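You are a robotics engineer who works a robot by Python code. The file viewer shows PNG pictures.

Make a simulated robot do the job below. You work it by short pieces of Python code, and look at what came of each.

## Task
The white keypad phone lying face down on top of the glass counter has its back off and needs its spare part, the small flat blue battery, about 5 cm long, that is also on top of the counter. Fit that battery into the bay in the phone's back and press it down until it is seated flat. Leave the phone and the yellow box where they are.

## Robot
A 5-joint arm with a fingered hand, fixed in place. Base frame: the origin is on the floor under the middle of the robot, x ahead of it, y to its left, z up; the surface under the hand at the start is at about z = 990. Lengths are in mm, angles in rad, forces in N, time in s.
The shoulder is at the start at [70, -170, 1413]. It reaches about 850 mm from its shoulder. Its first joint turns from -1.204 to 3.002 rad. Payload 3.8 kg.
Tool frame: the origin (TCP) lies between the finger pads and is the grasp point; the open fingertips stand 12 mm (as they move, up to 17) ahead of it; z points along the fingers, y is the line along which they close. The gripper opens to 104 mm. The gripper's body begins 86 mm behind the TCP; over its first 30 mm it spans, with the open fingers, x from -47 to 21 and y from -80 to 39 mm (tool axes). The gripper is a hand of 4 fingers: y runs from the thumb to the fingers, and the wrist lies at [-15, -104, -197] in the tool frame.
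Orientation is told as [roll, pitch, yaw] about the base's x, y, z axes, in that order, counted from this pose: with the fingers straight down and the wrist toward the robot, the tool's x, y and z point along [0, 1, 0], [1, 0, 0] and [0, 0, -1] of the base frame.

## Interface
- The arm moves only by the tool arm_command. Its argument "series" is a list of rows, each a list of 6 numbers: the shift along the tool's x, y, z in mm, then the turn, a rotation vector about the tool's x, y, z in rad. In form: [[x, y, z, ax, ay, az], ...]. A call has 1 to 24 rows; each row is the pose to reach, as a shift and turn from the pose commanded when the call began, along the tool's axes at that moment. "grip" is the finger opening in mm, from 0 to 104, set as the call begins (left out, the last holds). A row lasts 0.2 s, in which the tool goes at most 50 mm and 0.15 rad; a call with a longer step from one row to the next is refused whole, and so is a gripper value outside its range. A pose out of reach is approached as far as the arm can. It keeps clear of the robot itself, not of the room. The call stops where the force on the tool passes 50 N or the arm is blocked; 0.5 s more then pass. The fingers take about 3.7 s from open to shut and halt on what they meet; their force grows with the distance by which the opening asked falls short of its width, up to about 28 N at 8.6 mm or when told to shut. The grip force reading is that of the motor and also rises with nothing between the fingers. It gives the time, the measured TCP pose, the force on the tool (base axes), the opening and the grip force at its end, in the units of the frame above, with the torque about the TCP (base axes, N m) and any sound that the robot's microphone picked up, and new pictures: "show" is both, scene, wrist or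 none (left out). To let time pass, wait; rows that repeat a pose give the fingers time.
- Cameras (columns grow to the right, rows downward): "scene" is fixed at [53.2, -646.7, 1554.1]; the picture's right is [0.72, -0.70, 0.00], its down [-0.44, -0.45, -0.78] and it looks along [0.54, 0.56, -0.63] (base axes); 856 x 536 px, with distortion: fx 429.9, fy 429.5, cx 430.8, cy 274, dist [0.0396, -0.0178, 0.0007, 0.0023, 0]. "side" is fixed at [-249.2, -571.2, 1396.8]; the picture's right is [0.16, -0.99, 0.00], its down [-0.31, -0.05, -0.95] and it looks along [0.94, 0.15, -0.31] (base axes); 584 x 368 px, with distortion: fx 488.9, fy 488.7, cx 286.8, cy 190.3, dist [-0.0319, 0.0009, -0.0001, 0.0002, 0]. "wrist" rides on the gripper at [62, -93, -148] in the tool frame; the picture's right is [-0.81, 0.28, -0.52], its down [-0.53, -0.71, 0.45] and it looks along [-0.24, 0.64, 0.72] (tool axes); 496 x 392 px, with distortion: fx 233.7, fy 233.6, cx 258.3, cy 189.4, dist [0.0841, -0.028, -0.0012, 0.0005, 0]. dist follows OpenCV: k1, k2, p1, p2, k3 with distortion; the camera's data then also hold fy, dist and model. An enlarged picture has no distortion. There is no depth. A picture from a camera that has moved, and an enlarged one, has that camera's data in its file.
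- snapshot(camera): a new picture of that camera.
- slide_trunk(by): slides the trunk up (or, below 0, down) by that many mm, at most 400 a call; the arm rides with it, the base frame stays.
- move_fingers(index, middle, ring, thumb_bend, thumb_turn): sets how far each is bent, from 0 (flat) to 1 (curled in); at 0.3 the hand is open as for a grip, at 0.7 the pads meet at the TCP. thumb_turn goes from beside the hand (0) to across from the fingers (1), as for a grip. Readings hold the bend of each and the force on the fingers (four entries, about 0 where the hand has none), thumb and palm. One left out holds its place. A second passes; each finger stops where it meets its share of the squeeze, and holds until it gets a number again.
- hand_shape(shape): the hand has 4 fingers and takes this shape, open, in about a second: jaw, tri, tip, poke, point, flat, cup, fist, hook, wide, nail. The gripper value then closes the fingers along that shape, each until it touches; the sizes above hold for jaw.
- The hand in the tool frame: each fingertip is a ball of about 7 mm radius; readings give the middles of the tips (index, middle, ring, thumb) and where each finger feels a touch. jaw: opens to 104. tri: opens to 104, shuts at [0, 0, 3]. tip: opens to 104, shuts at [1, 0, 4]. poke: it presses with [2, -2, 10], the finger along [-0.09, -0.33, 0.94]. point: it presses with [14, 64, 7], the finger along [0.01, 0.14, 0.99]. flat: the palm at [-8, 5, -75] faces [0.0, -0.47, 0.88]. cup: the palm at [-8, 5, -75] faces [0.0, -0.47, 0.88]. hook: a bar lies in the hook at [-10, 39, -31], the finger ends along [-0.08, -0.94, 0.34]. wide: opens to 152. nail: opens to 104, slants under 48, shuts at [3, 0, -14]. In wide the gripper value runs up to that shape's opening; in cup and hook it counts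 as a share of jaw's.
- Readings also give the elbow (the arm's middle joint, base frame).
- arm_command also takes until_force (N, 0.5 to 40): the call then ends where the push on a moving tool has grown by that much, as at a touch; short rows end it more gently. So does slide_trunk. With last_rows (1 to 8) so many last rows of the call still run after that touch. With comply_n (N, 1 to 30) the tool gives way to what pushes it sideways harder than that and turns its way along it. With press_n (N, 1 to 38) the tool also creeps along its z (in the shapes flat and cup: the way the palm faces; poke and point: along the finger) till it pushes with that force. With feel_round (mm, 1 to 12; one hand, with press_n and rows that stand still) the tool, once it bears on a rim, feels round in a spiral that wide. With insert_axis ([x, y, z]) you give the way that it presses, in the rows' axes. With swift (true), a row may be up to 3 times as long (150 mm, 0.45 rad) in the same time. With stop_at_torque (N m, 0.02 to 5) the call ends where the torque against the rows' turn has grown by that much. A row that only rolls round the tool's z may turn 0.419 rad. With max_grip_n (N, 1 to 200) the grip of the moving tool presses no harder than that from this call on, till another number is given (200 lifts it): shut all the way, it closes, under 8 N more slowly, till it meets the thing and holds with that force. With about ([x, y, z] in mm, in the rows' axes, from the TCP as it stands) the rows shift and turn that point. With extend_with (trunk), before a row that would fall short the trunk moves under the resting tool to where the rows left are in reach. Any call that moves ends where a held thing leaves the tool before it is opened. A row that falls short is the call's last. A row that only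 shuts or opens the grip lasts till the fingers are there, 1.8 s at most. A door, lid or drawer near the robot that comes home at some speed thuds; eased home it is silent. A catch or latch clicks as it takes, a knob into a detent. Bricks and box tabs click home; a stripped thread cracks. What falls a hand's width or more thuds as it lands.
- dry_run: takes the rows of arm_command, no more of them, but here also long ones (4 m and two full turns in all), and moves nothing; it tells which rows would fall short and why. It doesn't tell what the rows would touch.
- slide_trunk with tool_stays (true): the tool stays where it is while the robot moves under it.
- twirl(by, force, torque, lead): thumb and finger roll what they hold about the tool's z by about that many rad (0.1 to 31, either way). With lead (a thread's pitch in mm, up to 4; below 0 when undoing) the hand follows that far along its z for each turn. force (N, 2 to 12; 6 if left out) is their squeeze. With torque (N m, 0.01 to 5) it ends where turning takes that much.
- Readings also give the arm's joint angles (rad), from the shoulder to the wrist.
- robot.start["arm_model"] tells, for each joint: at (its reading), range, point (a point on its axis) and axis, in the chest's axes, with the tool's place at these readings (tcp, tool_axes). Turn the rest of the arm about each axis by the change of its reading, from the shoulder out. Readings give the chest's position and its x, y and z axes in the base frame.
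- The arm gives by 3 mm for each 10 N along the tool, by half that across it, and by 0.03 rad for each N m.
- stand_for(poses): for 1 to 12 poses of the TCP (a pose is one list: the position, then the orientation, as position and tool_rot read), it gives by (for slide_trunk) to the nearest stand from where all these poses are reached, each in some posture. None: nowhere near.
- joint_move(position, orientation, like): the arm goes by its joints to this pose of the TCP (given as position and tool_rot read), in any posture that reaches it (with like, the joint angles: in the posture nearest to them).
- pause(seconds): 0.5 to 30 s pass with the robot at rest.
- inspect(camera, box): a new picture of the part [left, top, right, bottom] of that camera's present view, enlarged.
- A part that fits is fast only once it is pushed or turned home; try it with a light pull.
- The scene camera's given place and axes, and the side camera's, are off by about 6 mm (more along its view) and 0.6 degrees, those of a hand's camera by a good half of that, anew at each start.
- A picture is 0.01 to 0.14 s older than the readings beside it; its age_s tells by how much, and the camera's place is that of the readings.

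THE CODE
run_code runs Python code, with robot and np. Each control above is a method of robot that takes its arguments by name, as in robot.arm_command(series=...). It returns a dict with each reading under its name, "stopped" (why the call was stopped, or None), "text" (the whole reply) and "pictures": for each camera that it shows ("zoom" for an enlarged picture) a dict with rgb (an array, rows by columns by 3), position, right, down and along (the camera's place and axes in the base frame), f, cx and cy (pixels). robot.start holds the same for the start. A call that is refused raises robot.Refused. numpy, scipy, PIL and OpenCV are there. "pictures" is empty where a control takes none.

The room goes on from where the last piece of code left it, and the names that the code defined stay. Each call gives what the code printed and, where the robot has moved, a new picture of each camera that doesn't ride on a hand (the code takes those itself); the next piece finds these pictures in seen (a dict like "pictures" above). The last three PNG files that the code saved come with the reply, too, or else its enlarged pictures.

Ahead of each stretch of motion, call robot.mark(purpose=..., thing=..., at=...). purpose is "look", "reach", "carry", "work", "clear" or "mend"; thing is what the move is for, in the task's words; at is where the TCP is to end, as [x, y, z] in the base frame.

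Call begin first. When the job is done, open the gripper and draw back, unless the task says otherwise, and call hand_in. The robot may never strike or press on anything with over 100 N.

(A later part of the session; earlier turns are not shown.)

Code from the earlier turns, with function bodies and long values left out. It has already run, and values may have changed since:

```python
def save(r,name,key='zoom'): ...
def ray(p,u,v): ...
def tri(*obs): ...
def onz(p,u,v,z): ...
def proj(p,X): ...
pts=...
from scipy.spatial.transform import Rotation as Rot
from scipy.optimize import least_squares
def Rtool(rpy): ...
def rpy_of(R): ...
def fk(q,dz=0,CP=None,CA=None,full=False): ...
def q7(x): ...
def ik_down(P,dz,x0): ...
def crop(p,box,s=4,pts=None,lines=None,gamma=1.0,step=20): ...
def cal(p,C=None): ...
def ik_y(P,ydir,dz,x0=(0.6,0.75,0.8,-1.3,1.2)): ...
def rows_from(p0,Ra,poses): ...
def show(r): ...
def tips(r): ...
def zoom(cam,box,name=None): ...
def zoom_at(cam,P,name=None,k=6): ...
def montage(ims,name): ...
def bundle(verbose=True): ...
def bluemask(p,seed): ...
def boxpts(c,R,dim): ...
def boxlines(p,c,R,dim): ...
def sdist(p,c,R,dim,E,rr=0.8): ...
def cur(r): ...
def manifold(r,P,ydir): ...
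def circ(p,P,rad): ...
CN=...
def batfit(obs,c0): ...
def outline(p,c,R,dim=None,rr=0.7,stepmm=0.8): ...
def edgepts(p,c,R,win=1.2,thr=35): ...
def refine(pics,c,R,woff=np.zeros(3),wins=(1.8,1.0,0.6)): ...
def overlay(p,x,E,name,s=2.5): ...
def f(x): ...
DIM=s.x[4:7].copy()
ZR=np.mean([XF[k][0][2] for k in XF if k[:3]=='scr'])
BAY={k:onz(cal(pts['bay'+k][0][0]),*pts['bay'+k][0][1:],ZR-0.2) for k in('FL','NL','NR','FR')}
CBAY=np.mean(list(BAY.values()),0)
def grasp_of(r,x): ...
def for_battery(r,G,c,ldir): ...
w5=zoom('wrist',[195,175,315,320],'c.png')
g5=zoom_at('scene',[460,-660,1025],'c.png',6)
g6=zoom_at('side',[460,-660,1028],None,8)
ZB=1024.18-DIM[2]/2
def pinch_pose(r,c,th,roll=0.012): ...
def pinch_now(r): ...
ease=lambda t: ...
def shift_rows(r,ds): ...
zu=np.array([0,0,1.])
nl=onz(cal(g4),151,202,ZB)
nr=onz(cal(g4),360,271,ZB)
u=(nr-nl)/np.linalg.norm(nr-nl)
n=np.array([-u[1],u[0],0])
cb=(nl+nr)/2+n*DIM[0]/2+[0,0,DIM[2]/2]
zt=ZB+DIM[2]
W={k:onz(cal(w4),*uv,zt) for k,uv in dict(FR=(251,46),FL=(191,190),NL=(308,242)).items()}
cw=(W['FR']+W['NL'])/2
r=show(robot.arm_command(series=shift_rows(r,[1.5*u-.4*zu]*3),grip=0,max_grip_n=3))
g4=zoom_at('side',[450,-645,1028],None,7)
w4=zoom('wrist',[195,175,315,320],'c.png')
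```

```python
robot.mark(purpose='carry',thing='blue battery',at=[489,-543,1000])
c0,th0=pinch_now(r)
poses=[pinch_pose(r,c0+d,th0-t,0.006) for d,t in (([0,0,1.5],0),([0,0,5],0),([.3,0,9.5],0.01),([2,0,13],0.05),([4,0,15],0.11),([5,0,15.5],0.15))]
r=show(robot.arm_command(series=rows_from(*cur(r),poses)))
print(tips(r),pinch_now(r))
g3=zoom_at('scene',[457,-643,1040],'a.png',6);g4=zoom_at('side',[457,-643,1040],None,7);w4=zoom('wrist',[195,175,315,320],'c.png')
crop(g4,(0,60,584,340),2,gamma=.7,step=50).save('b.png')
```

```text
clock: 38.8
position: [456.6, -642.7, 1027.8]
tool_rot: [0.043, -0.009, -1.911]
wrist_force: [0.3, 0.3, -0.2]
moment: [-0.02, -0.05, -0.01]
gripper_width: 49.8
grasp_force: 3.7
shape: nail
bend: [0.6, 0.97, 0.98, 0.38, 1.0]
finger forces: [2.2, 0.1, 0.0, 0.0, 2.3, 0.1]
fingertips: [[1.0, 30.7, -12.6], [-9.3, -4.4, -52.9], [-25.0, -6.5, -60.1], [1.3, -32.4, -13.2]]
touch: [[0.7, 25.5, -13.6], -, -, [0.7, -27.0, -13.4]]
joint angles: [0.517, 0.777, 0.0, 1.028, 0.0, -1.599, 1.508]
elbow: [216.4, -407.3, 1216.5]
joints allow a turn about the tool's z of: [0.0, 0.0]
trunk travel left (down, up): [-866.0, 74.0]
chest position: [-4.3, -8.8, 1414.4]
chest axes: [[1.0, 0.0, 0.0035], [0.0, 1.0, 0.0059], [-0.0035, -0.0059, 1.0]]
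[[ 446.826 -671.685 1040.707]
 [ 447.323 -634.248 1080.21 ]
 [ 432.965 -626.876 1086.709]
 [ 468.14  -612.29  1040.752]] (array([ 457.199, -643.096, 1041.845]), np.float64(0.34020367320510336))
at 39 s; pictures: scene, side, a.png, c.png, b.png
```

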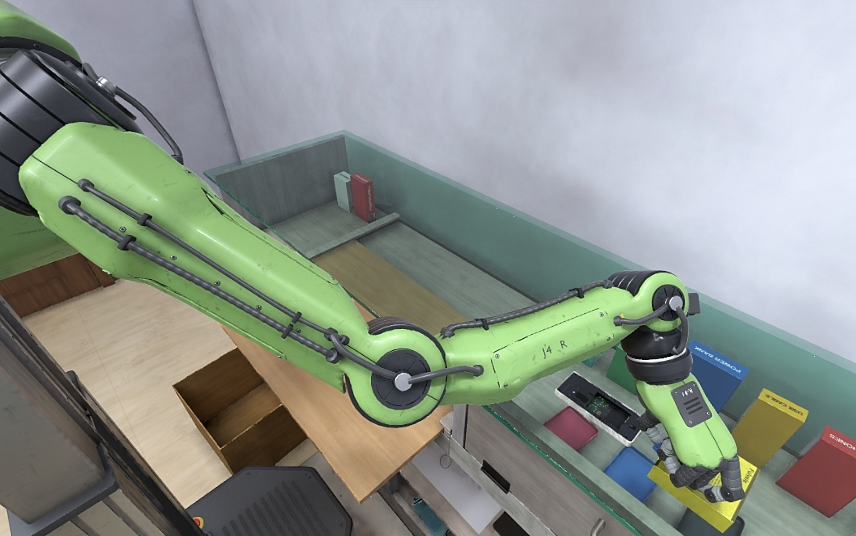

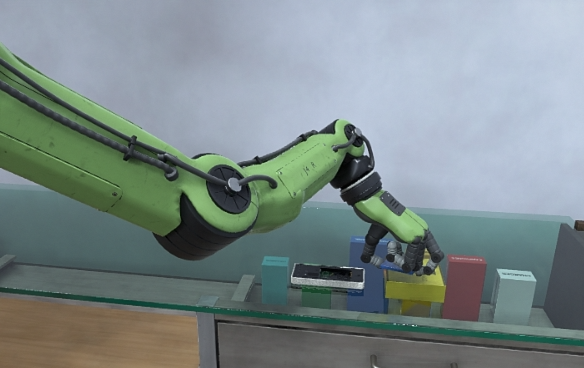

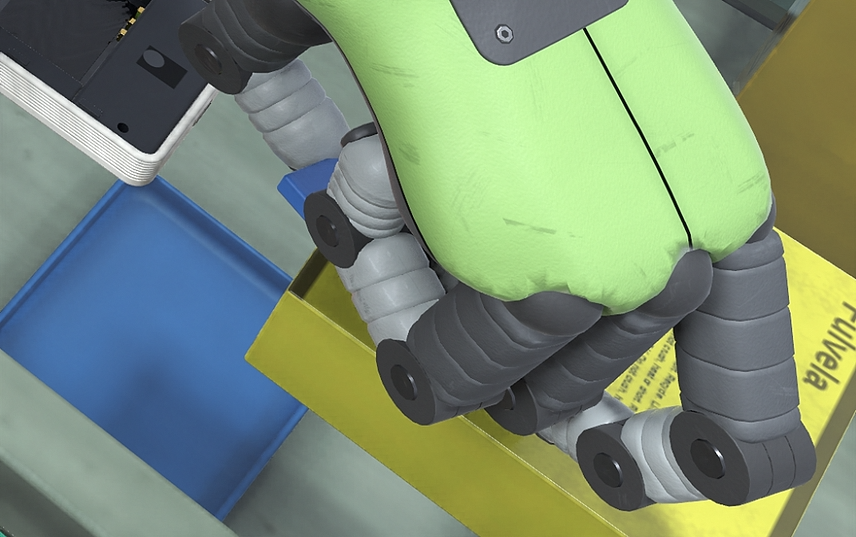

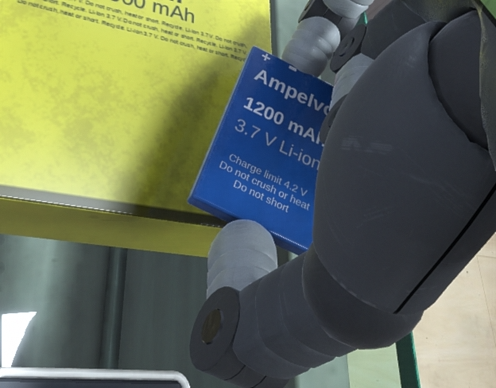

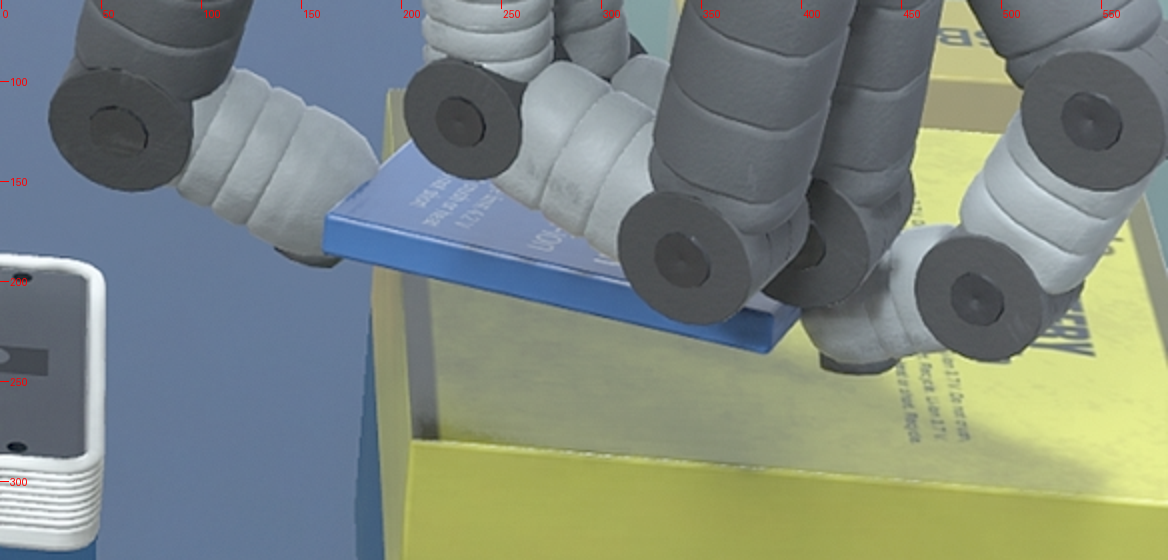

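```python
wref=w4
cB,RB=batfit([(g4,'NL',162.5,166),(g4,'NLb',162,185),(g4,'NR',384,217),(g4,'NRb',383,236),(g3,'NLb',276,187),(g3,'NL',285,175),(w4,'FR',253,46),(w4,'FL',191,194)],[457,-643,1040])
xB,Es=refine([g3,g4,w4],cB,RB)
overlay(g4,xB,Es[1],'b.png');overlay(w4,xB,Es[2],'c.png')
G=grasp_of(r,xB);l0=Rot.from_rotvec(xB[3:6]).as_matrix()[:,1];print(G[0],G[1],l0)
cH=CBAY+[0,0,13];c0=xB[:3]
ctrl=[c0,c0+[8,25,4],cH+[-2,-8,26],cH]
N=14;poses=[]
for i in range(1,N+1):
    u=ease(i/N)
    c=(1-u)**3*ctrl[0]+3*u*(1-u)**2*ctrl[1]+3*u*u*(1-u)*ctrl[2]+u**3*ctrl[3]
    s=(c[1]-c0[1])/(cH[1]-c0[1])
    a,B=for_battery(r,G,c,l0*(1-s)+s*np.array([0.002,1,0]));poses.append((a,B));print(c,a,rpy_of(B),Rot.from_matrix(B@G[1]).as_rotvec())
rows=rows_from(*cur(r),poses);print(robot.dry_run(series=rows)['text'])
```

```text
pose [ 455.492 -643.023 1042.326    0.005    0.139   -0.381] res [-0.053 -0.137 -0.372 -0.204  0.33   0.019  0.051  0.086 -0.062  0.177
 -0.157  0.04   0.236 -0.175 -0.514 -0.126]
pose [ 456.679 -642.758 1041.566    0.012    0.137   -0.354   -1.613   -0.274
    0.929] n [33, 85, 107] med 0.039370624833151464
[  0.685   0.152 -13.748] [[ 0.984  0.013  0.178]
 [ 0.013 -1.    -0.001]
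 [ 0.178  0.004 -0.984]] [ 0.346  0.938 -0.012]
[ 457.038 -641.638 1041.737] [ 456.935 -641.57  1027.971] [ 0.041 -0.009 -1.907] [ 0.012  0.138 -0.35 ]
[ 458.134 -638.239 1042.165] [ 457.964 -638.143 1028.4  ] [ 0.036 -0.008 -1.895] [ 0.013  0.144 -0.338]
[ 460.053 -632.335 1042.671] [ 459.779 -632.199 1028.908] [ 0.028 -0.008 -1.875] [ 0.013  0.151 -0.317]
[ 462.851 -623.785 1043.014] [ 462.453 -623.607 1029.255] [ 0.019 -0.006 -1.845] [ 0.013  0.161 -0.287]
[ 466.459 -612.808 1042.922] [ 465.945 -612.599 1029.167] [ 0.01  -0.005 -1.806] [ 0.012  0.169 -0.248]
[ 470.651 -600.083 1042.125] [ 470.059 -599.862 1028.373] [ 0.005 -0.003 -1.761] [ 0.011  0.175 -0.203]
[ 475.065 -586.682 1040.411] [ 474.455 -586.464 1026.659] [ 0.004 -0.002 -1.713] [ 0.008  0.175 -0.155]
[ 479.274 -573.858 1037.677] [ 478.714 -573.653 1023.923] [ 0.008 -0.    -1.667] [ 0.006  0.171 -0.109]
[ 482.888 -562.773 1033.988] [ 482.431 -562.578 1020.231] [ 0.016  0.001 -1.628] [ 0.003  0.163 -0.07 ]
[ 485.64  -554.223 1029.612] [ 485.316 -554.033 1015.851] [ 0.026  0.002 -1.598] [ 0.002  0.153 -0.04 ]
[ 487.451 -548.469 1025.022] [ 487.264 -548.278 1011.258] [ 0.036  0.003 -1.577] [ 0.001  0.143 -0.02 ]
[ 488.438 -545.207 1020.865] [ 488.369 -545.013 1007.1  ] [ 0.045  0.003 -1.566] [ 0.     0.134 -0.008]
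[ 488.85  -543.743 1017.877] [ 488.863 -543.548 1004.112] [ 0.051  0.003 -1.561] [ 0.     0.128 -0.003]
[ 488.951 -543.357 1016.755] [ 488.994 -543.161 1002.99 ] [ 0.053  0.003 -1.56 ] [ 0.     0.126 -0.002]
every row is in reach
fingertips at the last pose, as now bent (base frame): [[489.0, -575.0, 1016.0], [477.0, -540.0, 1055.0], [461.0, -538.0, 1061.0], [489.0, -512.0, 1016.0]]
at 39 s; pictures: scene, side, b.png, c.png
```

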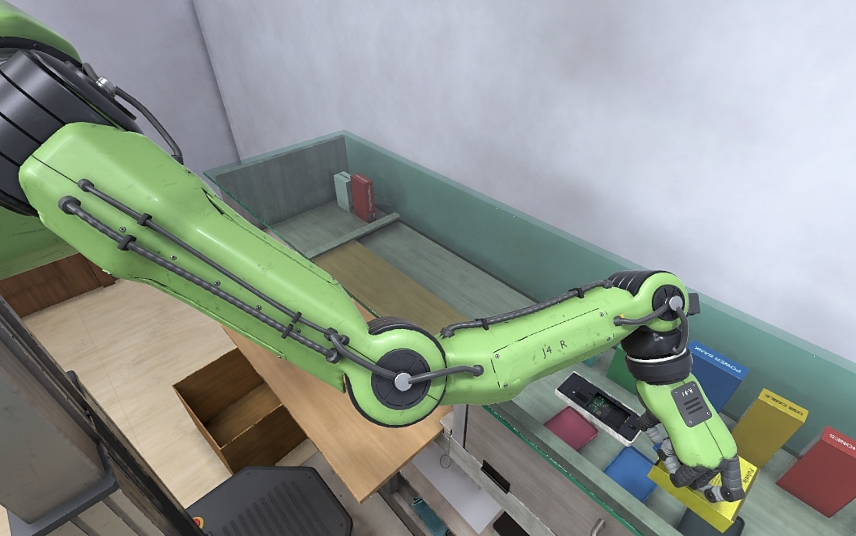

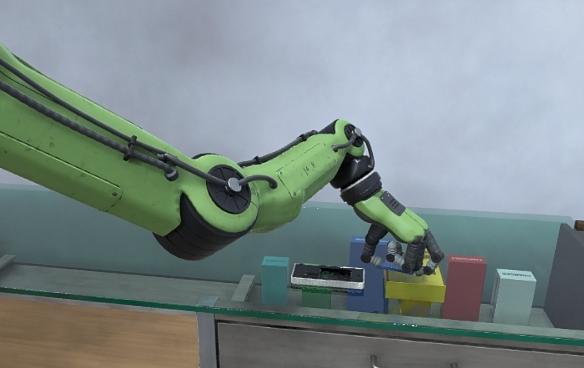

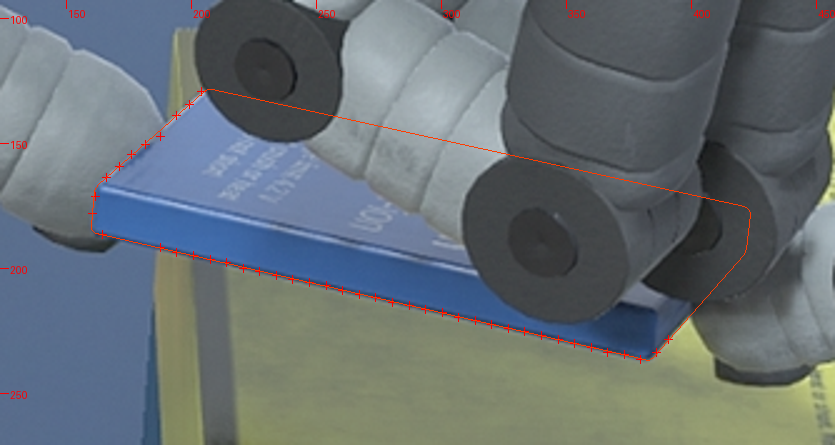

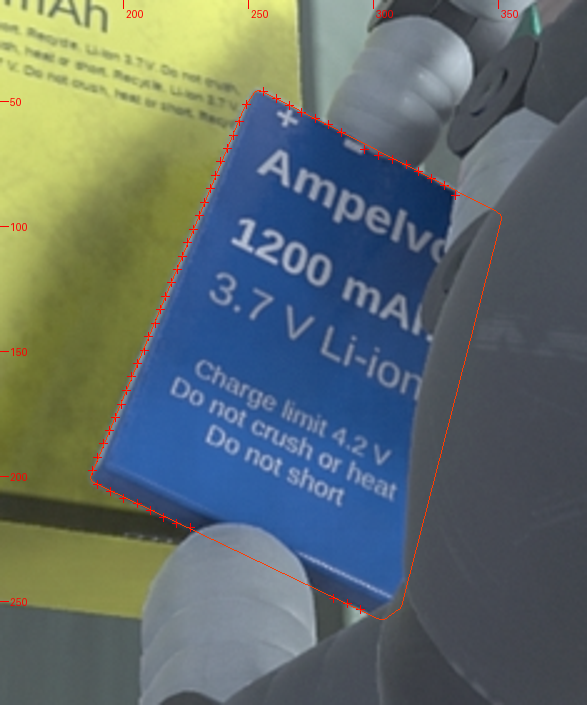

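```python
r=show(robot.arm_command(series=rows))
def look_bay(r,x=None):
    global g5,g6,w5,xB,Es
    a,B=cur(r);cE=a+B@G[0];RE=B@G[1];print('expected',cE,Rot.from_matrix(RE).as_rotvec())
    g5=zoom_at('scene',CBAY+[0,0,6],None,8);g6=zoom_at('side',CBAY+[0,0,6],None,8);w5=zoom('wrist',[195,175,315,320],None)
    xB,Es=refine([g5,g6,w5],cE,RE,np.array([-1.6,-.3,.9]),wins=(3,2,1,.6))
    print('offset from bay',xB[:3]-CBAY)
    for p,nm,bx,s in ((g5,'a.png',(130,60,730,500),2),(g6,'b.png',(60,80,524,300),2.5),(w5,'c.png',(100,0,400,360),2.5)):
        c=xB[:3]+(xB[6:] if p['cam']=='wrist' else 0)
        crop(p,bx,s,gamma=.75,step=50,lines=[outline(p,c,Rot.from_rotvec(xB[3:6]).as_matrix())[3]],pts=proj(cal(p),list(BAY.values()))).save(nm)
look_bay(r)
```

```text
clock: 42.6
position: [489.2, -544.4, 1003.8]
tool_rot: [0.052, 0.005, -1.564]
wrist_force: [0.7, -0.3, -0.2]
moment: [-0.02, 0.0, 0.01]
gripper_width: 49.8
grasp_force: 2.8
shape: nail
bend: [0.6, 0.97, 0.98, 0.38, 1.0]
finger forces: [2.3, 0.1, 0.0, 0.0, 2.2, 0.1]
fingertips: [[1.0, 30.7, -12.6], [-9.3, -4.4, -52.9], [-25.0, -6.5, -60.1], [1.3, -32.4, -13.2]]
touch: [[0.2, 25.0, -13.4], -, -, [1.5, -25.9, -13.3]]
joint angles: [0.346, 0.667, 0.0, 1.363, 0.0, -1.595, 1.382]
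elbow: [190.0, -379.7, 1170.1]
joints allow a turn about the tool's z of: [0.0, 0.0]
trunk travel left (down, up): [-866.0, 74.0]
chest position: [-4.3, -8.7, 1414.4]
chest axes: [[1.0, 0.0, 0.0036], [0.0, 1.0, 0.0059], [-0.0036, -0.0059, 1.0]]
expected [ 489.171 -544.621 1017.565] [ 0.002  0.127 -0.006]
pose [ 488.073 -544.06  1017.366    0.002    0.125   -0.003   -1.514   -3.574
   -2.317] n [51, 94, 90] med 0.05039510295645848
offset from bay [-0.878 -0.704 13.611]
at 43 s; pictures: scene, side, a.png, b.png, c.png
```

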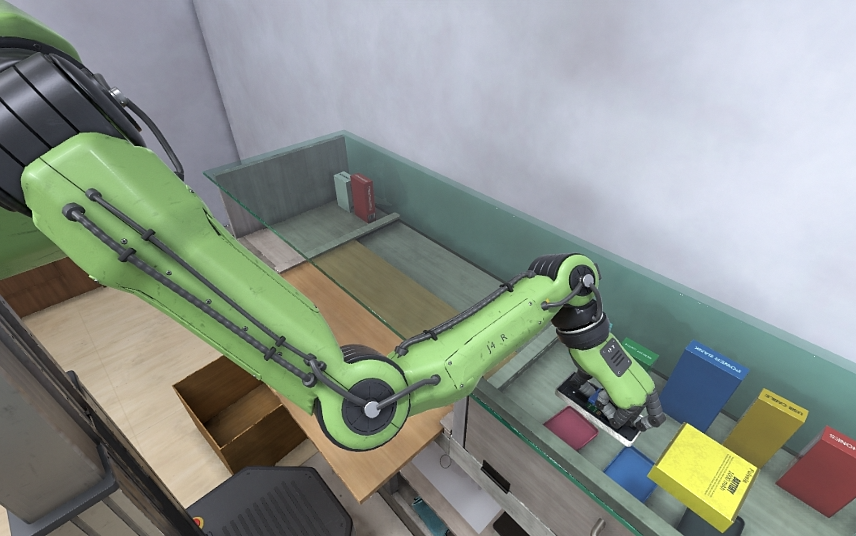

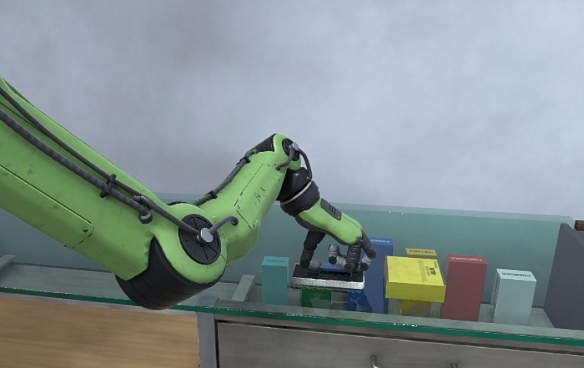

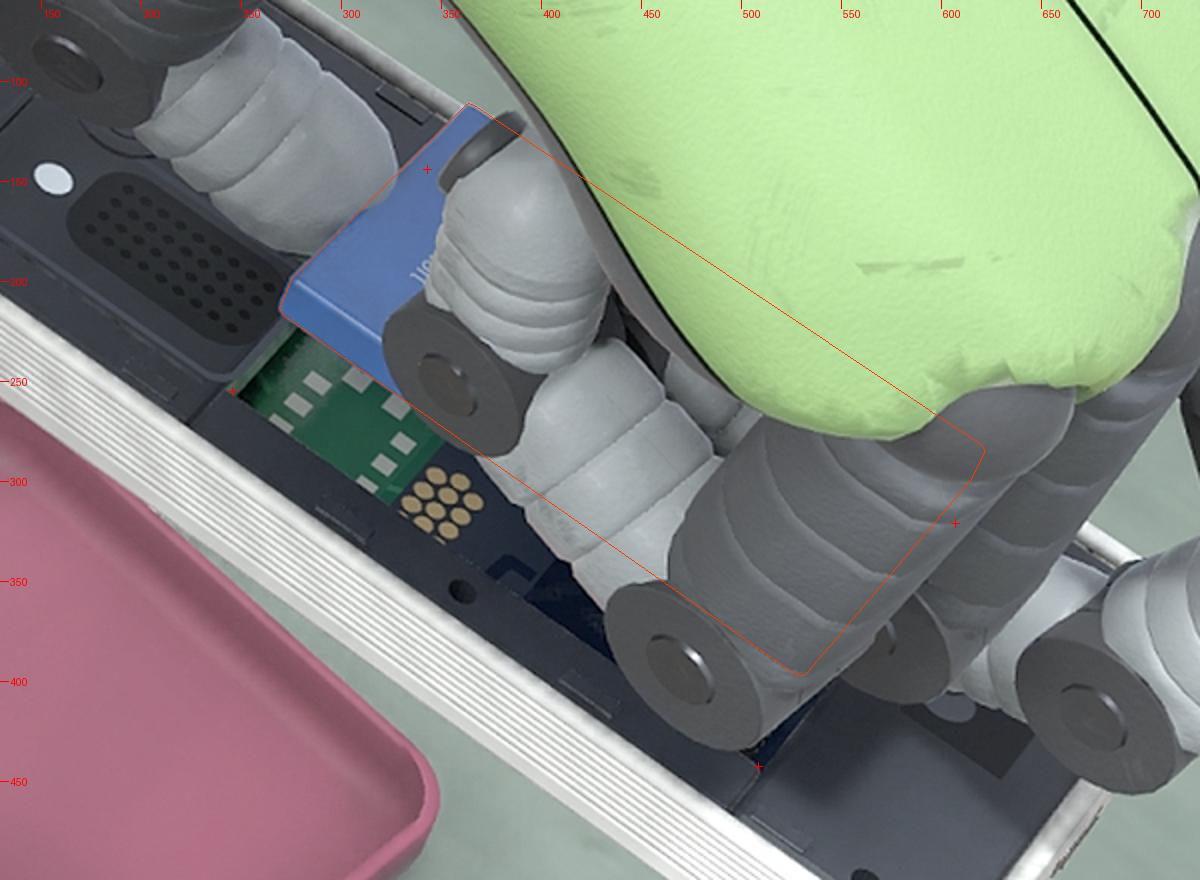

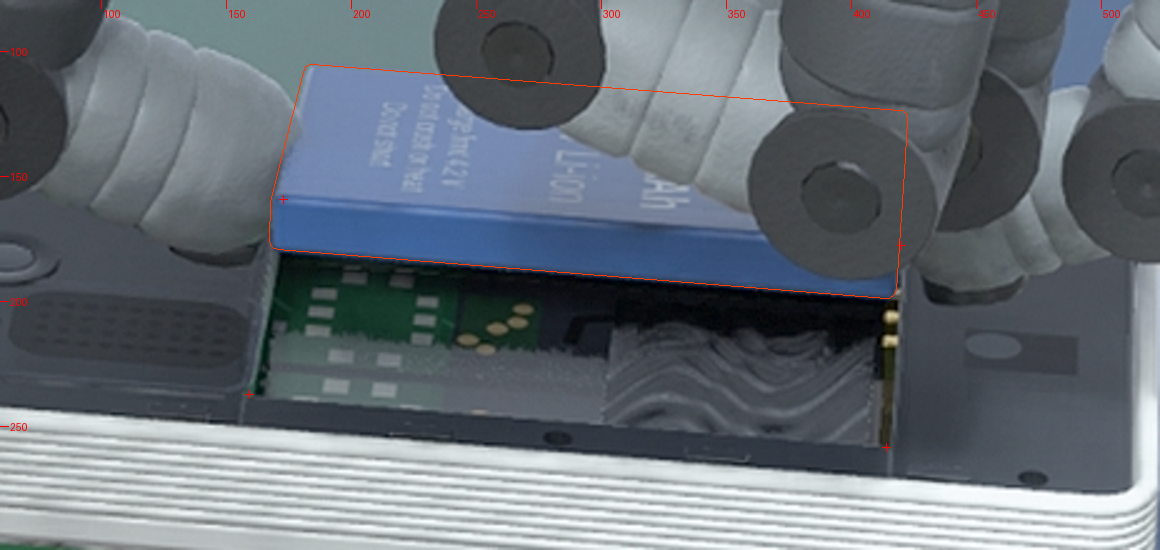

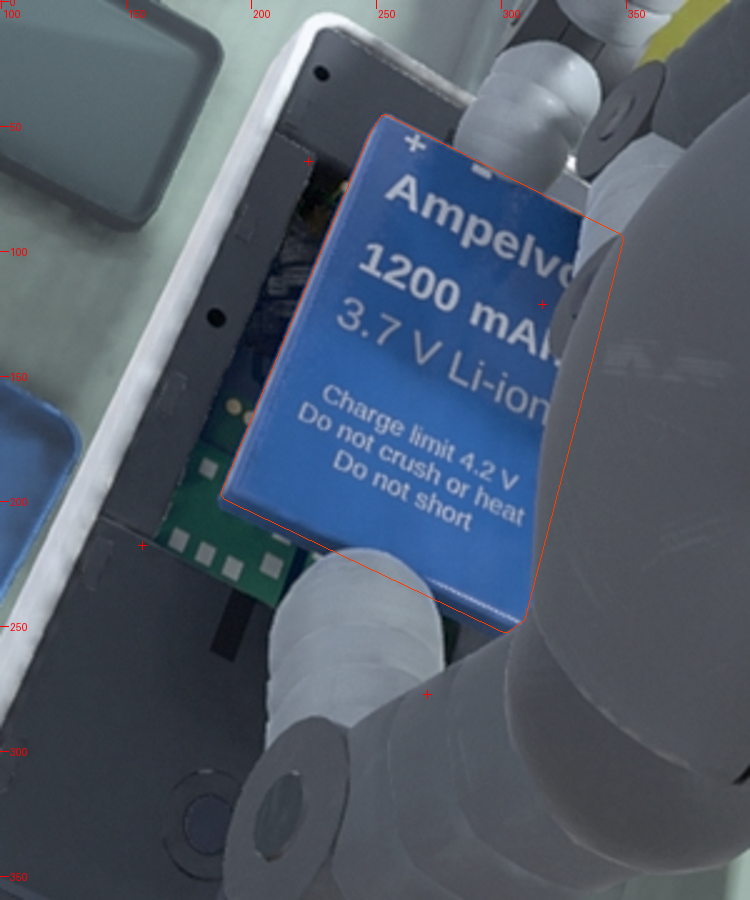

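```python
G=grasp_of(r,xB)
TGT=np.array([489.15,-543.28])
d=np.r_[TGT-xB[:2],-3.0]
r=show(robot.arm_command(series=shift_rows(r,[d*[.6,.6,.3],d*[1,1,.7],d,d])))
look_bay(r);print('to go',TGT-xB[:2])
```

```text
clock: 43.5
position: [488.0, -543.4, 999.2]
tool_rot: [0.059, 0.003, -1.562]
wrist_force: [0.1, 0.4, -0.4]
moment: [0.0, -0.04, 0.01]
gripper_width: 49.8
grasp_force: 3.4
shape: nail
bend: [0.6, 0.97, 0.98, 0.38, 1.0]
finger forces: [2.2, 0.1, 0.0, 0.0, 2.3, 0.1]
fingertips: [[1.0, 30.7, -12.6], [-9.3, -4.4, -52.9], [-25.0, -6.5, -60.1], [1.3, -32.4, -13.2]]
touch: [[0.5, 25.3, -13.0], -, -, [0.9, -25.8, -12.9]]
joint angles: [0.337, 0.665, 0.0, 1.363, 0.0, -1.581, 1.391]
elbow: [188.0, -379.8, 1171.4]
joints allow a turn about the tool's z of: [0.0, 0.0]
trunk travel left (down, up): [-866.0, 74.0]
chest position: [-4.3, -8.8, 1414.4]
chest axes: [[1.0, 0.0, 0.0036], [0.0, 1.0, 0.0059], [-0.0036, -0.0059, 1.0]]
expected [ 486.777 -543.036 1012.757] [-0.     0.118 -0.001]
pose [ 488.092 -543.605 1014.696   -0.002    0.117   -0.005   -1.396   -5.659
   -3.579] n [50, 94, 90] med 0.06729207902956058
offset from bay [-0.858 -0.249 10.941]
to go [1.058 0.325]
at 44 s; pictures: scene, side, a.png, b.png, c.png
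```

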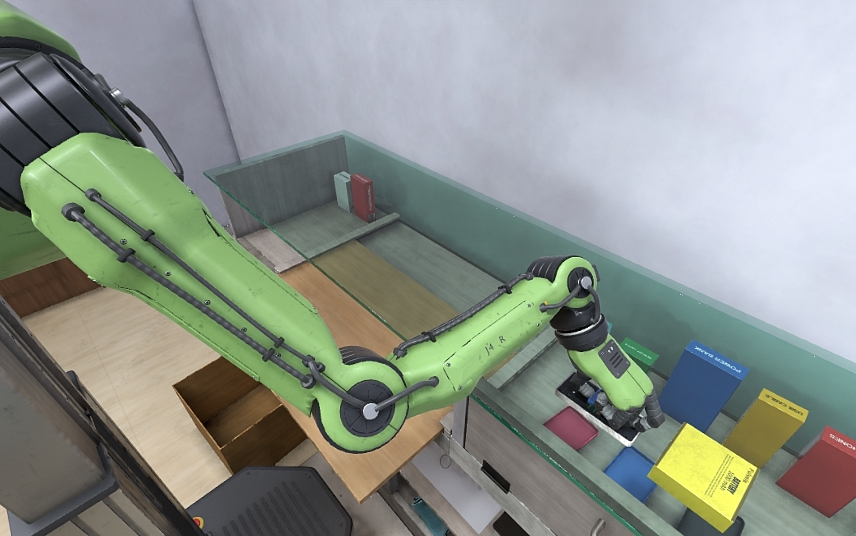

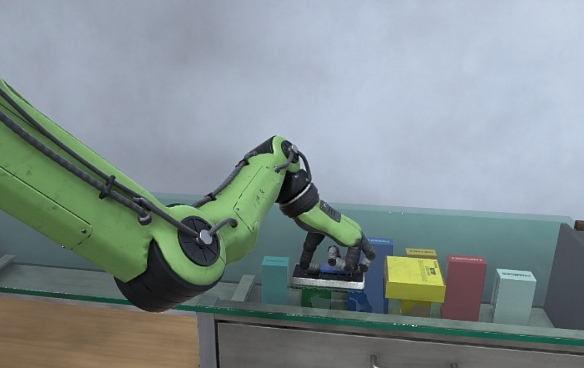

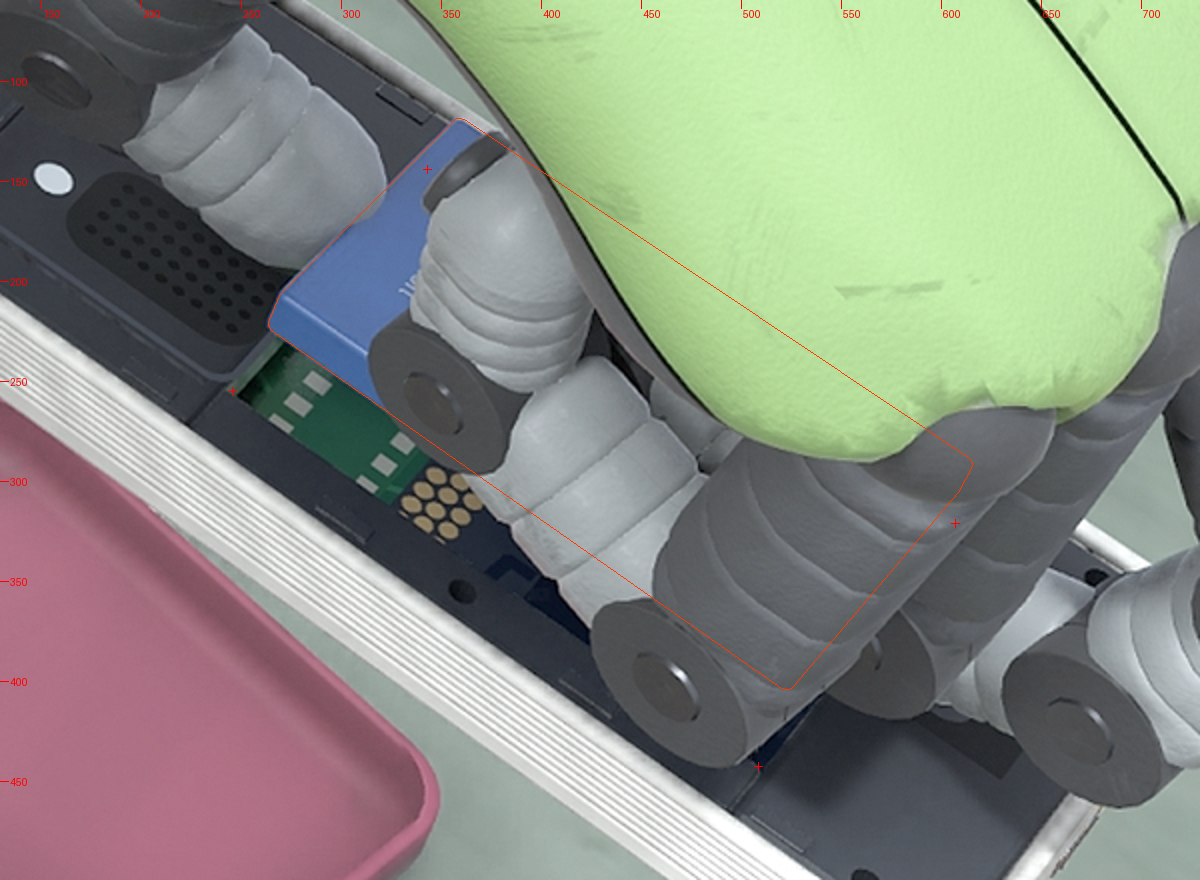

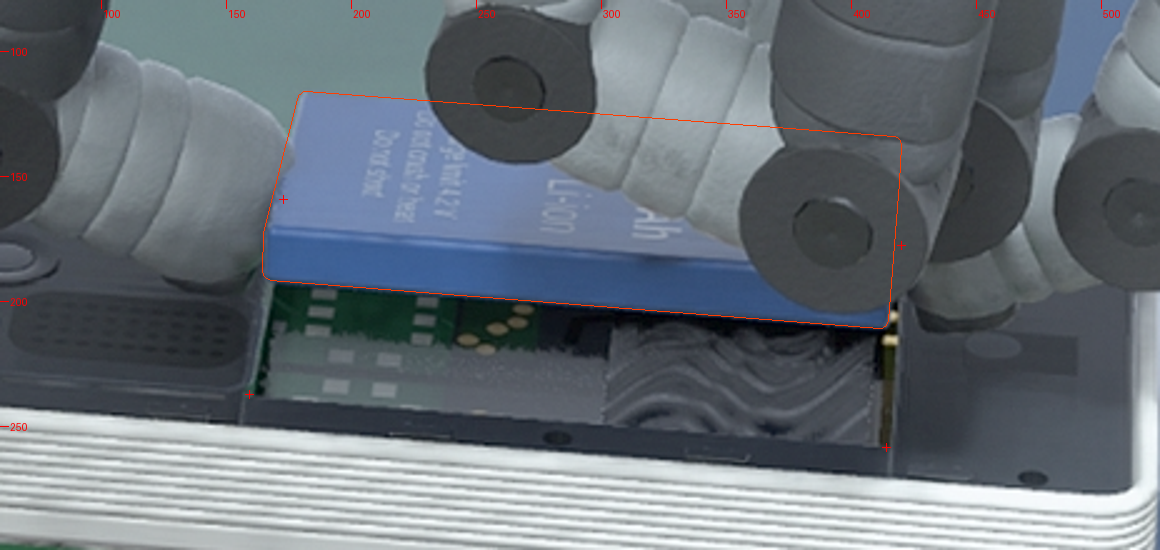

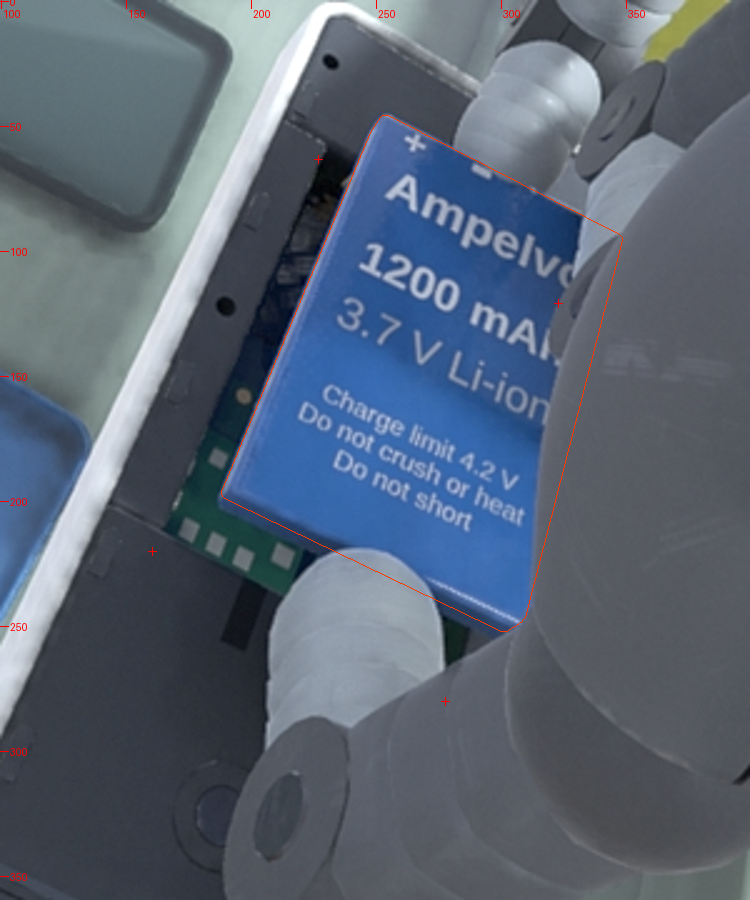

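```python
PH={k:onz(cal(pts[k][0][0]),*pts[k][0][1:],ZR) for k in pts if k[:3]=='scr'}
PH.update({'bay'+k:v for k,v in BAY.items()})
def locate(p,obs):
    def mk(x):
        q=dict(p);Rr=Rot.from_rotvec(x[3:]).as_matrix();q['position']=p['position']+x[:3]
        for k in('right','down','along'): q[k]=Rr@p[k]
        return q
    f=lambda x:np.concatenate([(proj(cal(mk(x)),PH[k])[0]-uv)/.7 for k,uv in obs.items()]+[x[:3]/2.5,x[3:]/.005])
    s=least_squares(f,np.zeros(6));print('cam',s.x,s.fun);return mk(s.x)
wl=locate(w5,dict(screwFR=(232,24.3),screwFM=(190,122.3),bayFR=(229.5,59.5),bayFL=(165.7,210.3)))
RBt=Rot.from_rotvec(xB[3:6]).as_matrix()
for k,uv in (('FR',(254,45)),('FL',(191,193))):
    P=xB[:3]+RBt@(np.array(CN[k])*(DIM/2-0.15));print(k,P,onz(cal(wl),*uv,P[2]))
WOFF=30
x2,E2=refine([g5,g6,wl],xB[:3],RBt,wins=(1.5,1,.6));print(x2[:3]-CBAY);WOFF=.1
crop(wl,(130,0,370,270),4,gamma=.7,lines=boxlines(wl,xB[:3],RBt,DIM),pts=proj(cal(wl),list(PH.values()))).save('c.png')
```

```text
cam [ 0.836  3.429  1.643  0.     0.    -0.001] [ 0.294  1.37  -1.34  -0.25   0.759 -1.68   0.333  0.556  0.334  1.372
  0.657  0.048  0.033 -0.247]
FR [ 504.504 -569.009 1015.036] [ 504.021 -569.573 1015.036]
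FL [ 504.76  -518.367 1014.925] [ 504.848 -519.159 1014.925]
pose [ 487.928 -543.681 1014.83    -0.003    0.116   -0.006    0.      -0.001
    0.001] n [50, 94, 103] med 0.08814080722582225
[-1.023 -0.324 11.075]
at 44 s; pictures: c.png
```

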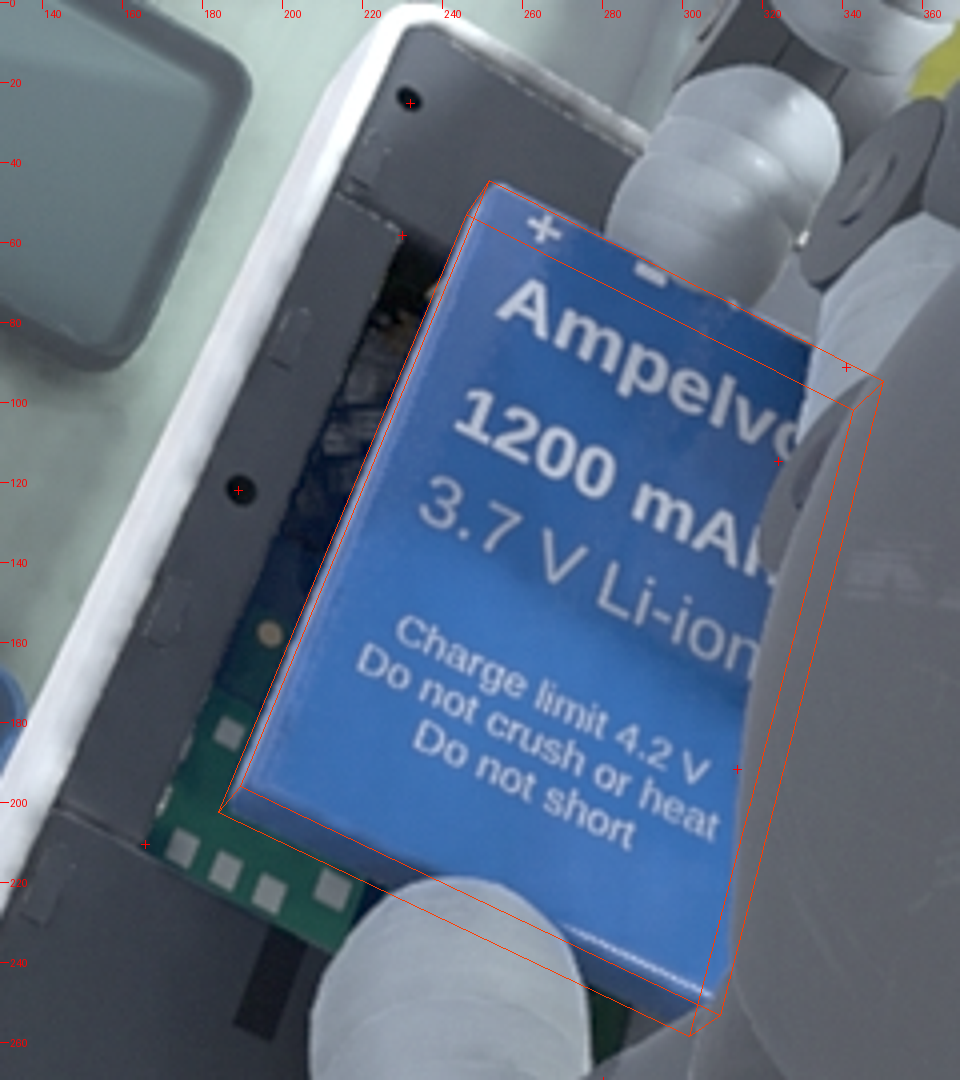

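```python
G=grasp_of(r,xB)
d=np.array([1.3,0.5,-0.7])
r=show(robot.arm_command(series=shift_rows(r,[d*.7,d,d])))
look_bay(r);print('to go',TGT-xB[:2])
```

```text
clock: 44.4
position: [490.6, -542.5, 999.0]
tool_rot: [0.071, 0.005, -1.56]
wrist_force: [0.5, 0.3, 0.3]
moment: [-0.01, -0.01, 0.0]
gripper_width: 49.8
grasp_force: 3.4
shape: nail
bend: [0.6, 0.97, 0.98, 0.38, 1.0]
finger forces: [2.3, 0.1, 0.0, 0.0, 2.2, 0.0]
fingertips: [[1.0, 30.7, -12.6], [-9.3, -4.4, -52.9], [-25.0, -6.5, -60.1], [1.3, -32.4, -13.2]]
touch: [[0.7, 24.5, -13.3], -, -, [1.1, -26.2, -14.0]]
joint angles: [0.335, 0.663, 0.0, 1.365, 0.0, -1.573, 1.398]
elbow: [185.5, -379.9, 1170.1]
joints allow a turn about the tool's z of: [0.0, 0.0]
trunk travel left (down, up): [-866.0, 74.0]
chest position: [-4.4, -8.8, 1414.4]
chest axes: [[1.0, 0.0, 0.0036], [0.0, 1.0, 0.0059], [-0.0036, -0.0059, 1.0]]
expected [ 490.507 -542.738 1014.496] [ 0.     0.105 -0.003]
pose [ 489.76  -542.611 1013.684    0.001    0.109   -0.       0.297   -0.185
   -1.547] n [49, 94, 105] med 0.059846932253480624
offset from bay [0.809 0.746 9.928]
to go [-0.61  -0.669]
at 44 s; pictures: scene, side, a.png, b.png, c.png
```

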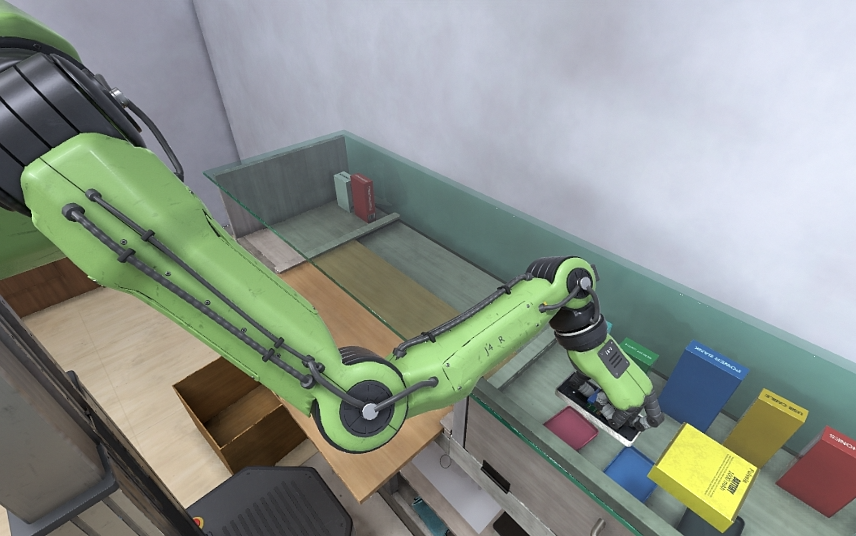

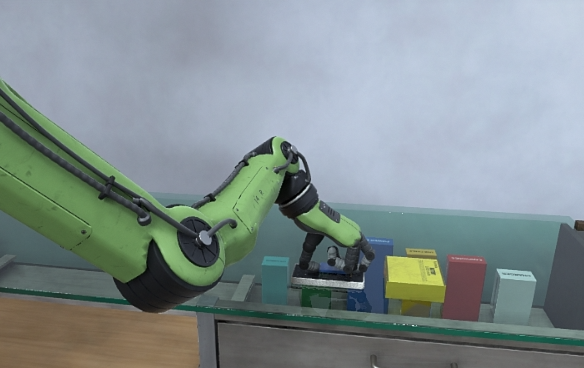

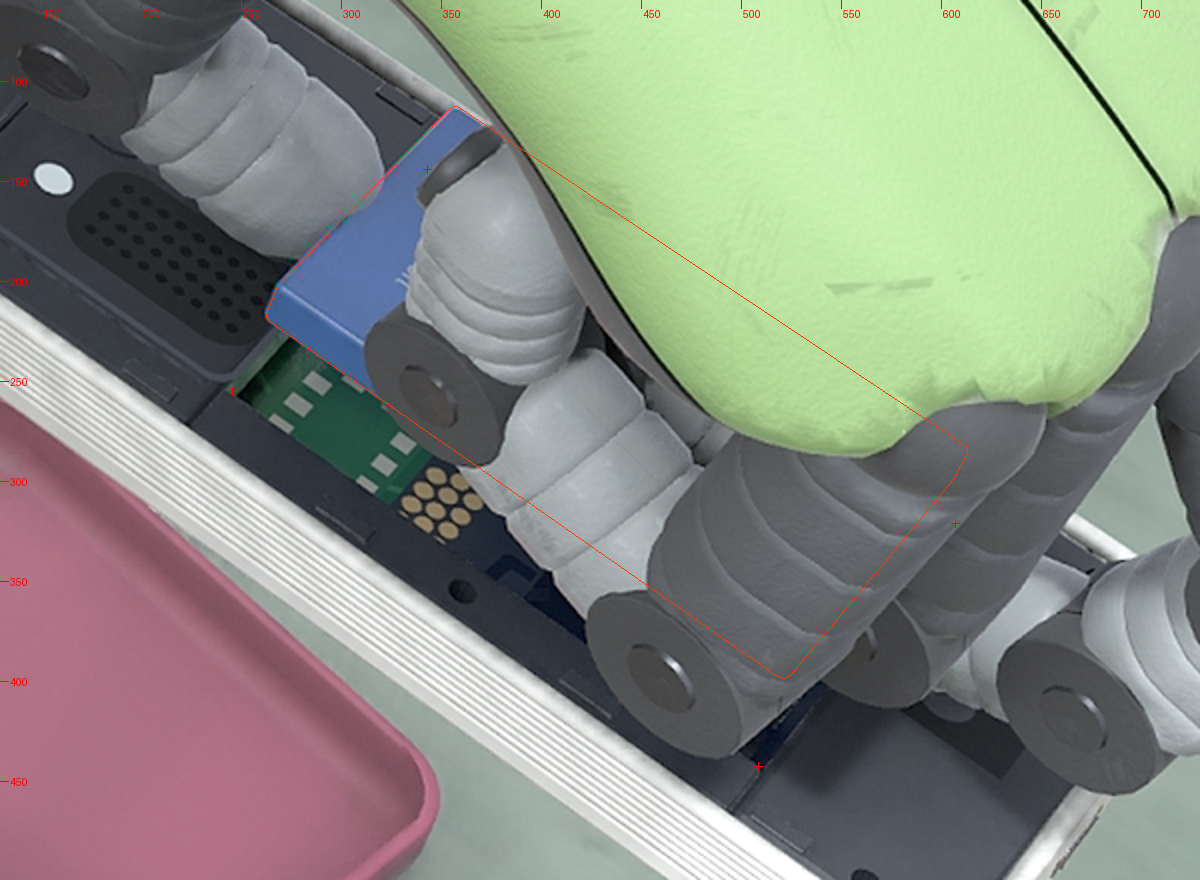

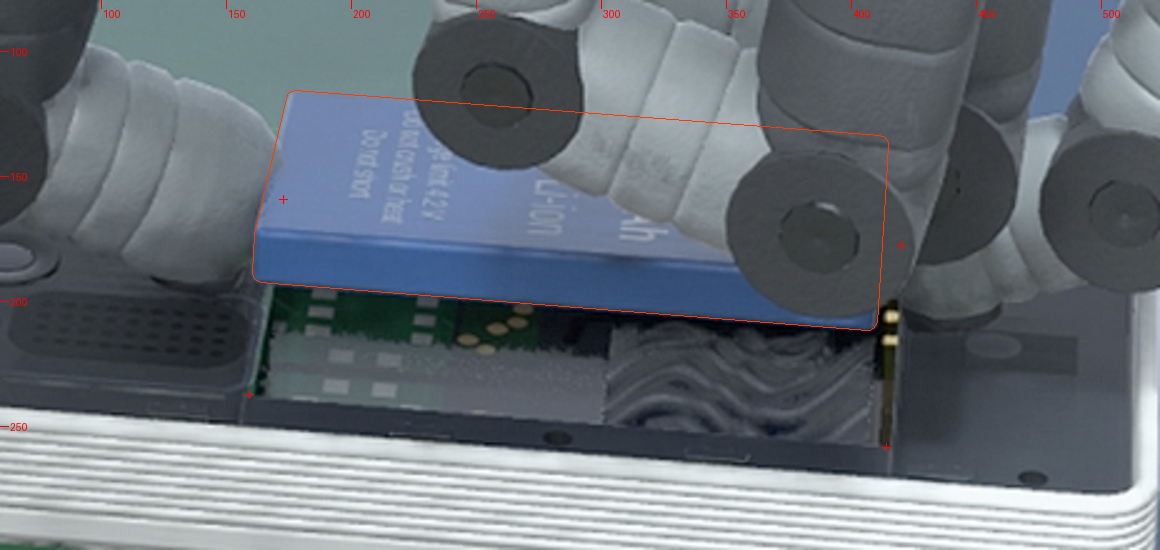

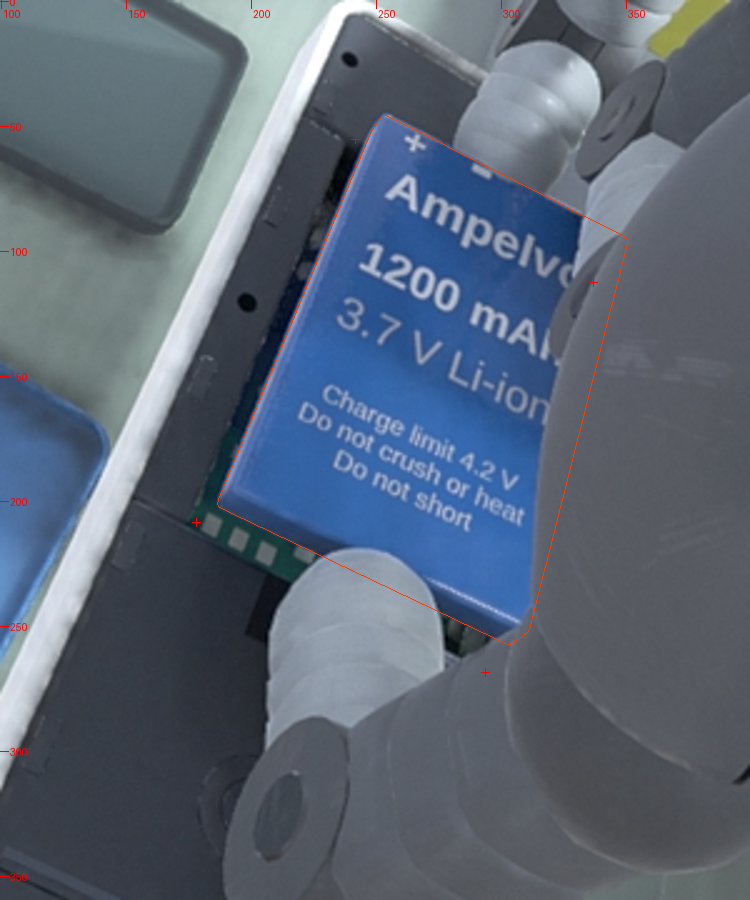

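```python
G=grasp_of(r,xB)
d=np.array([-0.6,-0.65,0.0])
r=show(robot.arm_command(series=shift_rows(r,[d,d])))
look_bay(r);print('to go',TGT-xB[:2])
```

```text
clock: 44.9
position: [490.5, -542.5, 998.9]
tool_rot: [0.071, 0.005, -1.56]
wrist_force: [0.1, -0.4, -0.5]
moment: [0.01, -0.02, 0.0]
gripper_width: 49.8
grasp_force: 3.0
shape: nail
bend: [0.6, 0.97, 0.98, 0.38, 1.0]
finger forces: [2.1, 0.1, 0.0, 0.1, 2.2, 0.0]
fingertips: [[1.0, 30.7, -12.6], [-9.3, -4.4, -52.9], [-25.0, -6.5, -60.1], [1.3, -32.4, -13.2]]
touch: [[1.4, 25.4, -13.3], -, -, [0.8, -26.0, -13.0]]
joint angles: [0.335, 0.663, 0.0, 1.365, 0.0, -1.573, 1.398]
elbow: [185.5, -379.9, 1170.1]
joints allow a turn about the tool's z of: [0.0, 0.0]
trunk travel left (down, up): [-866.0, 74.0]
chest position: [-4.4, -8.8, 1414.4]
chest axes: [[1.0, 0.0, 0.0036], [0.0, 1.0, 0.0059], [-0.0036, -0.0059, 1.0]]
expected [ 489.66  -542.611 1013.584] [ 0.001  0.109 -0.   ]
pose [ 489.768 -542.184 1013.457    0.001    0.108    0.001    0.265   -0.581
   -1.414] n [49, 95, 103] med 0.05527376806472384
offset from bay [0.818 1.173 9.702]
to go [-0.618 -1.096]
at 45 s; pictures: scene, side, a.png, b.png, c.png
```

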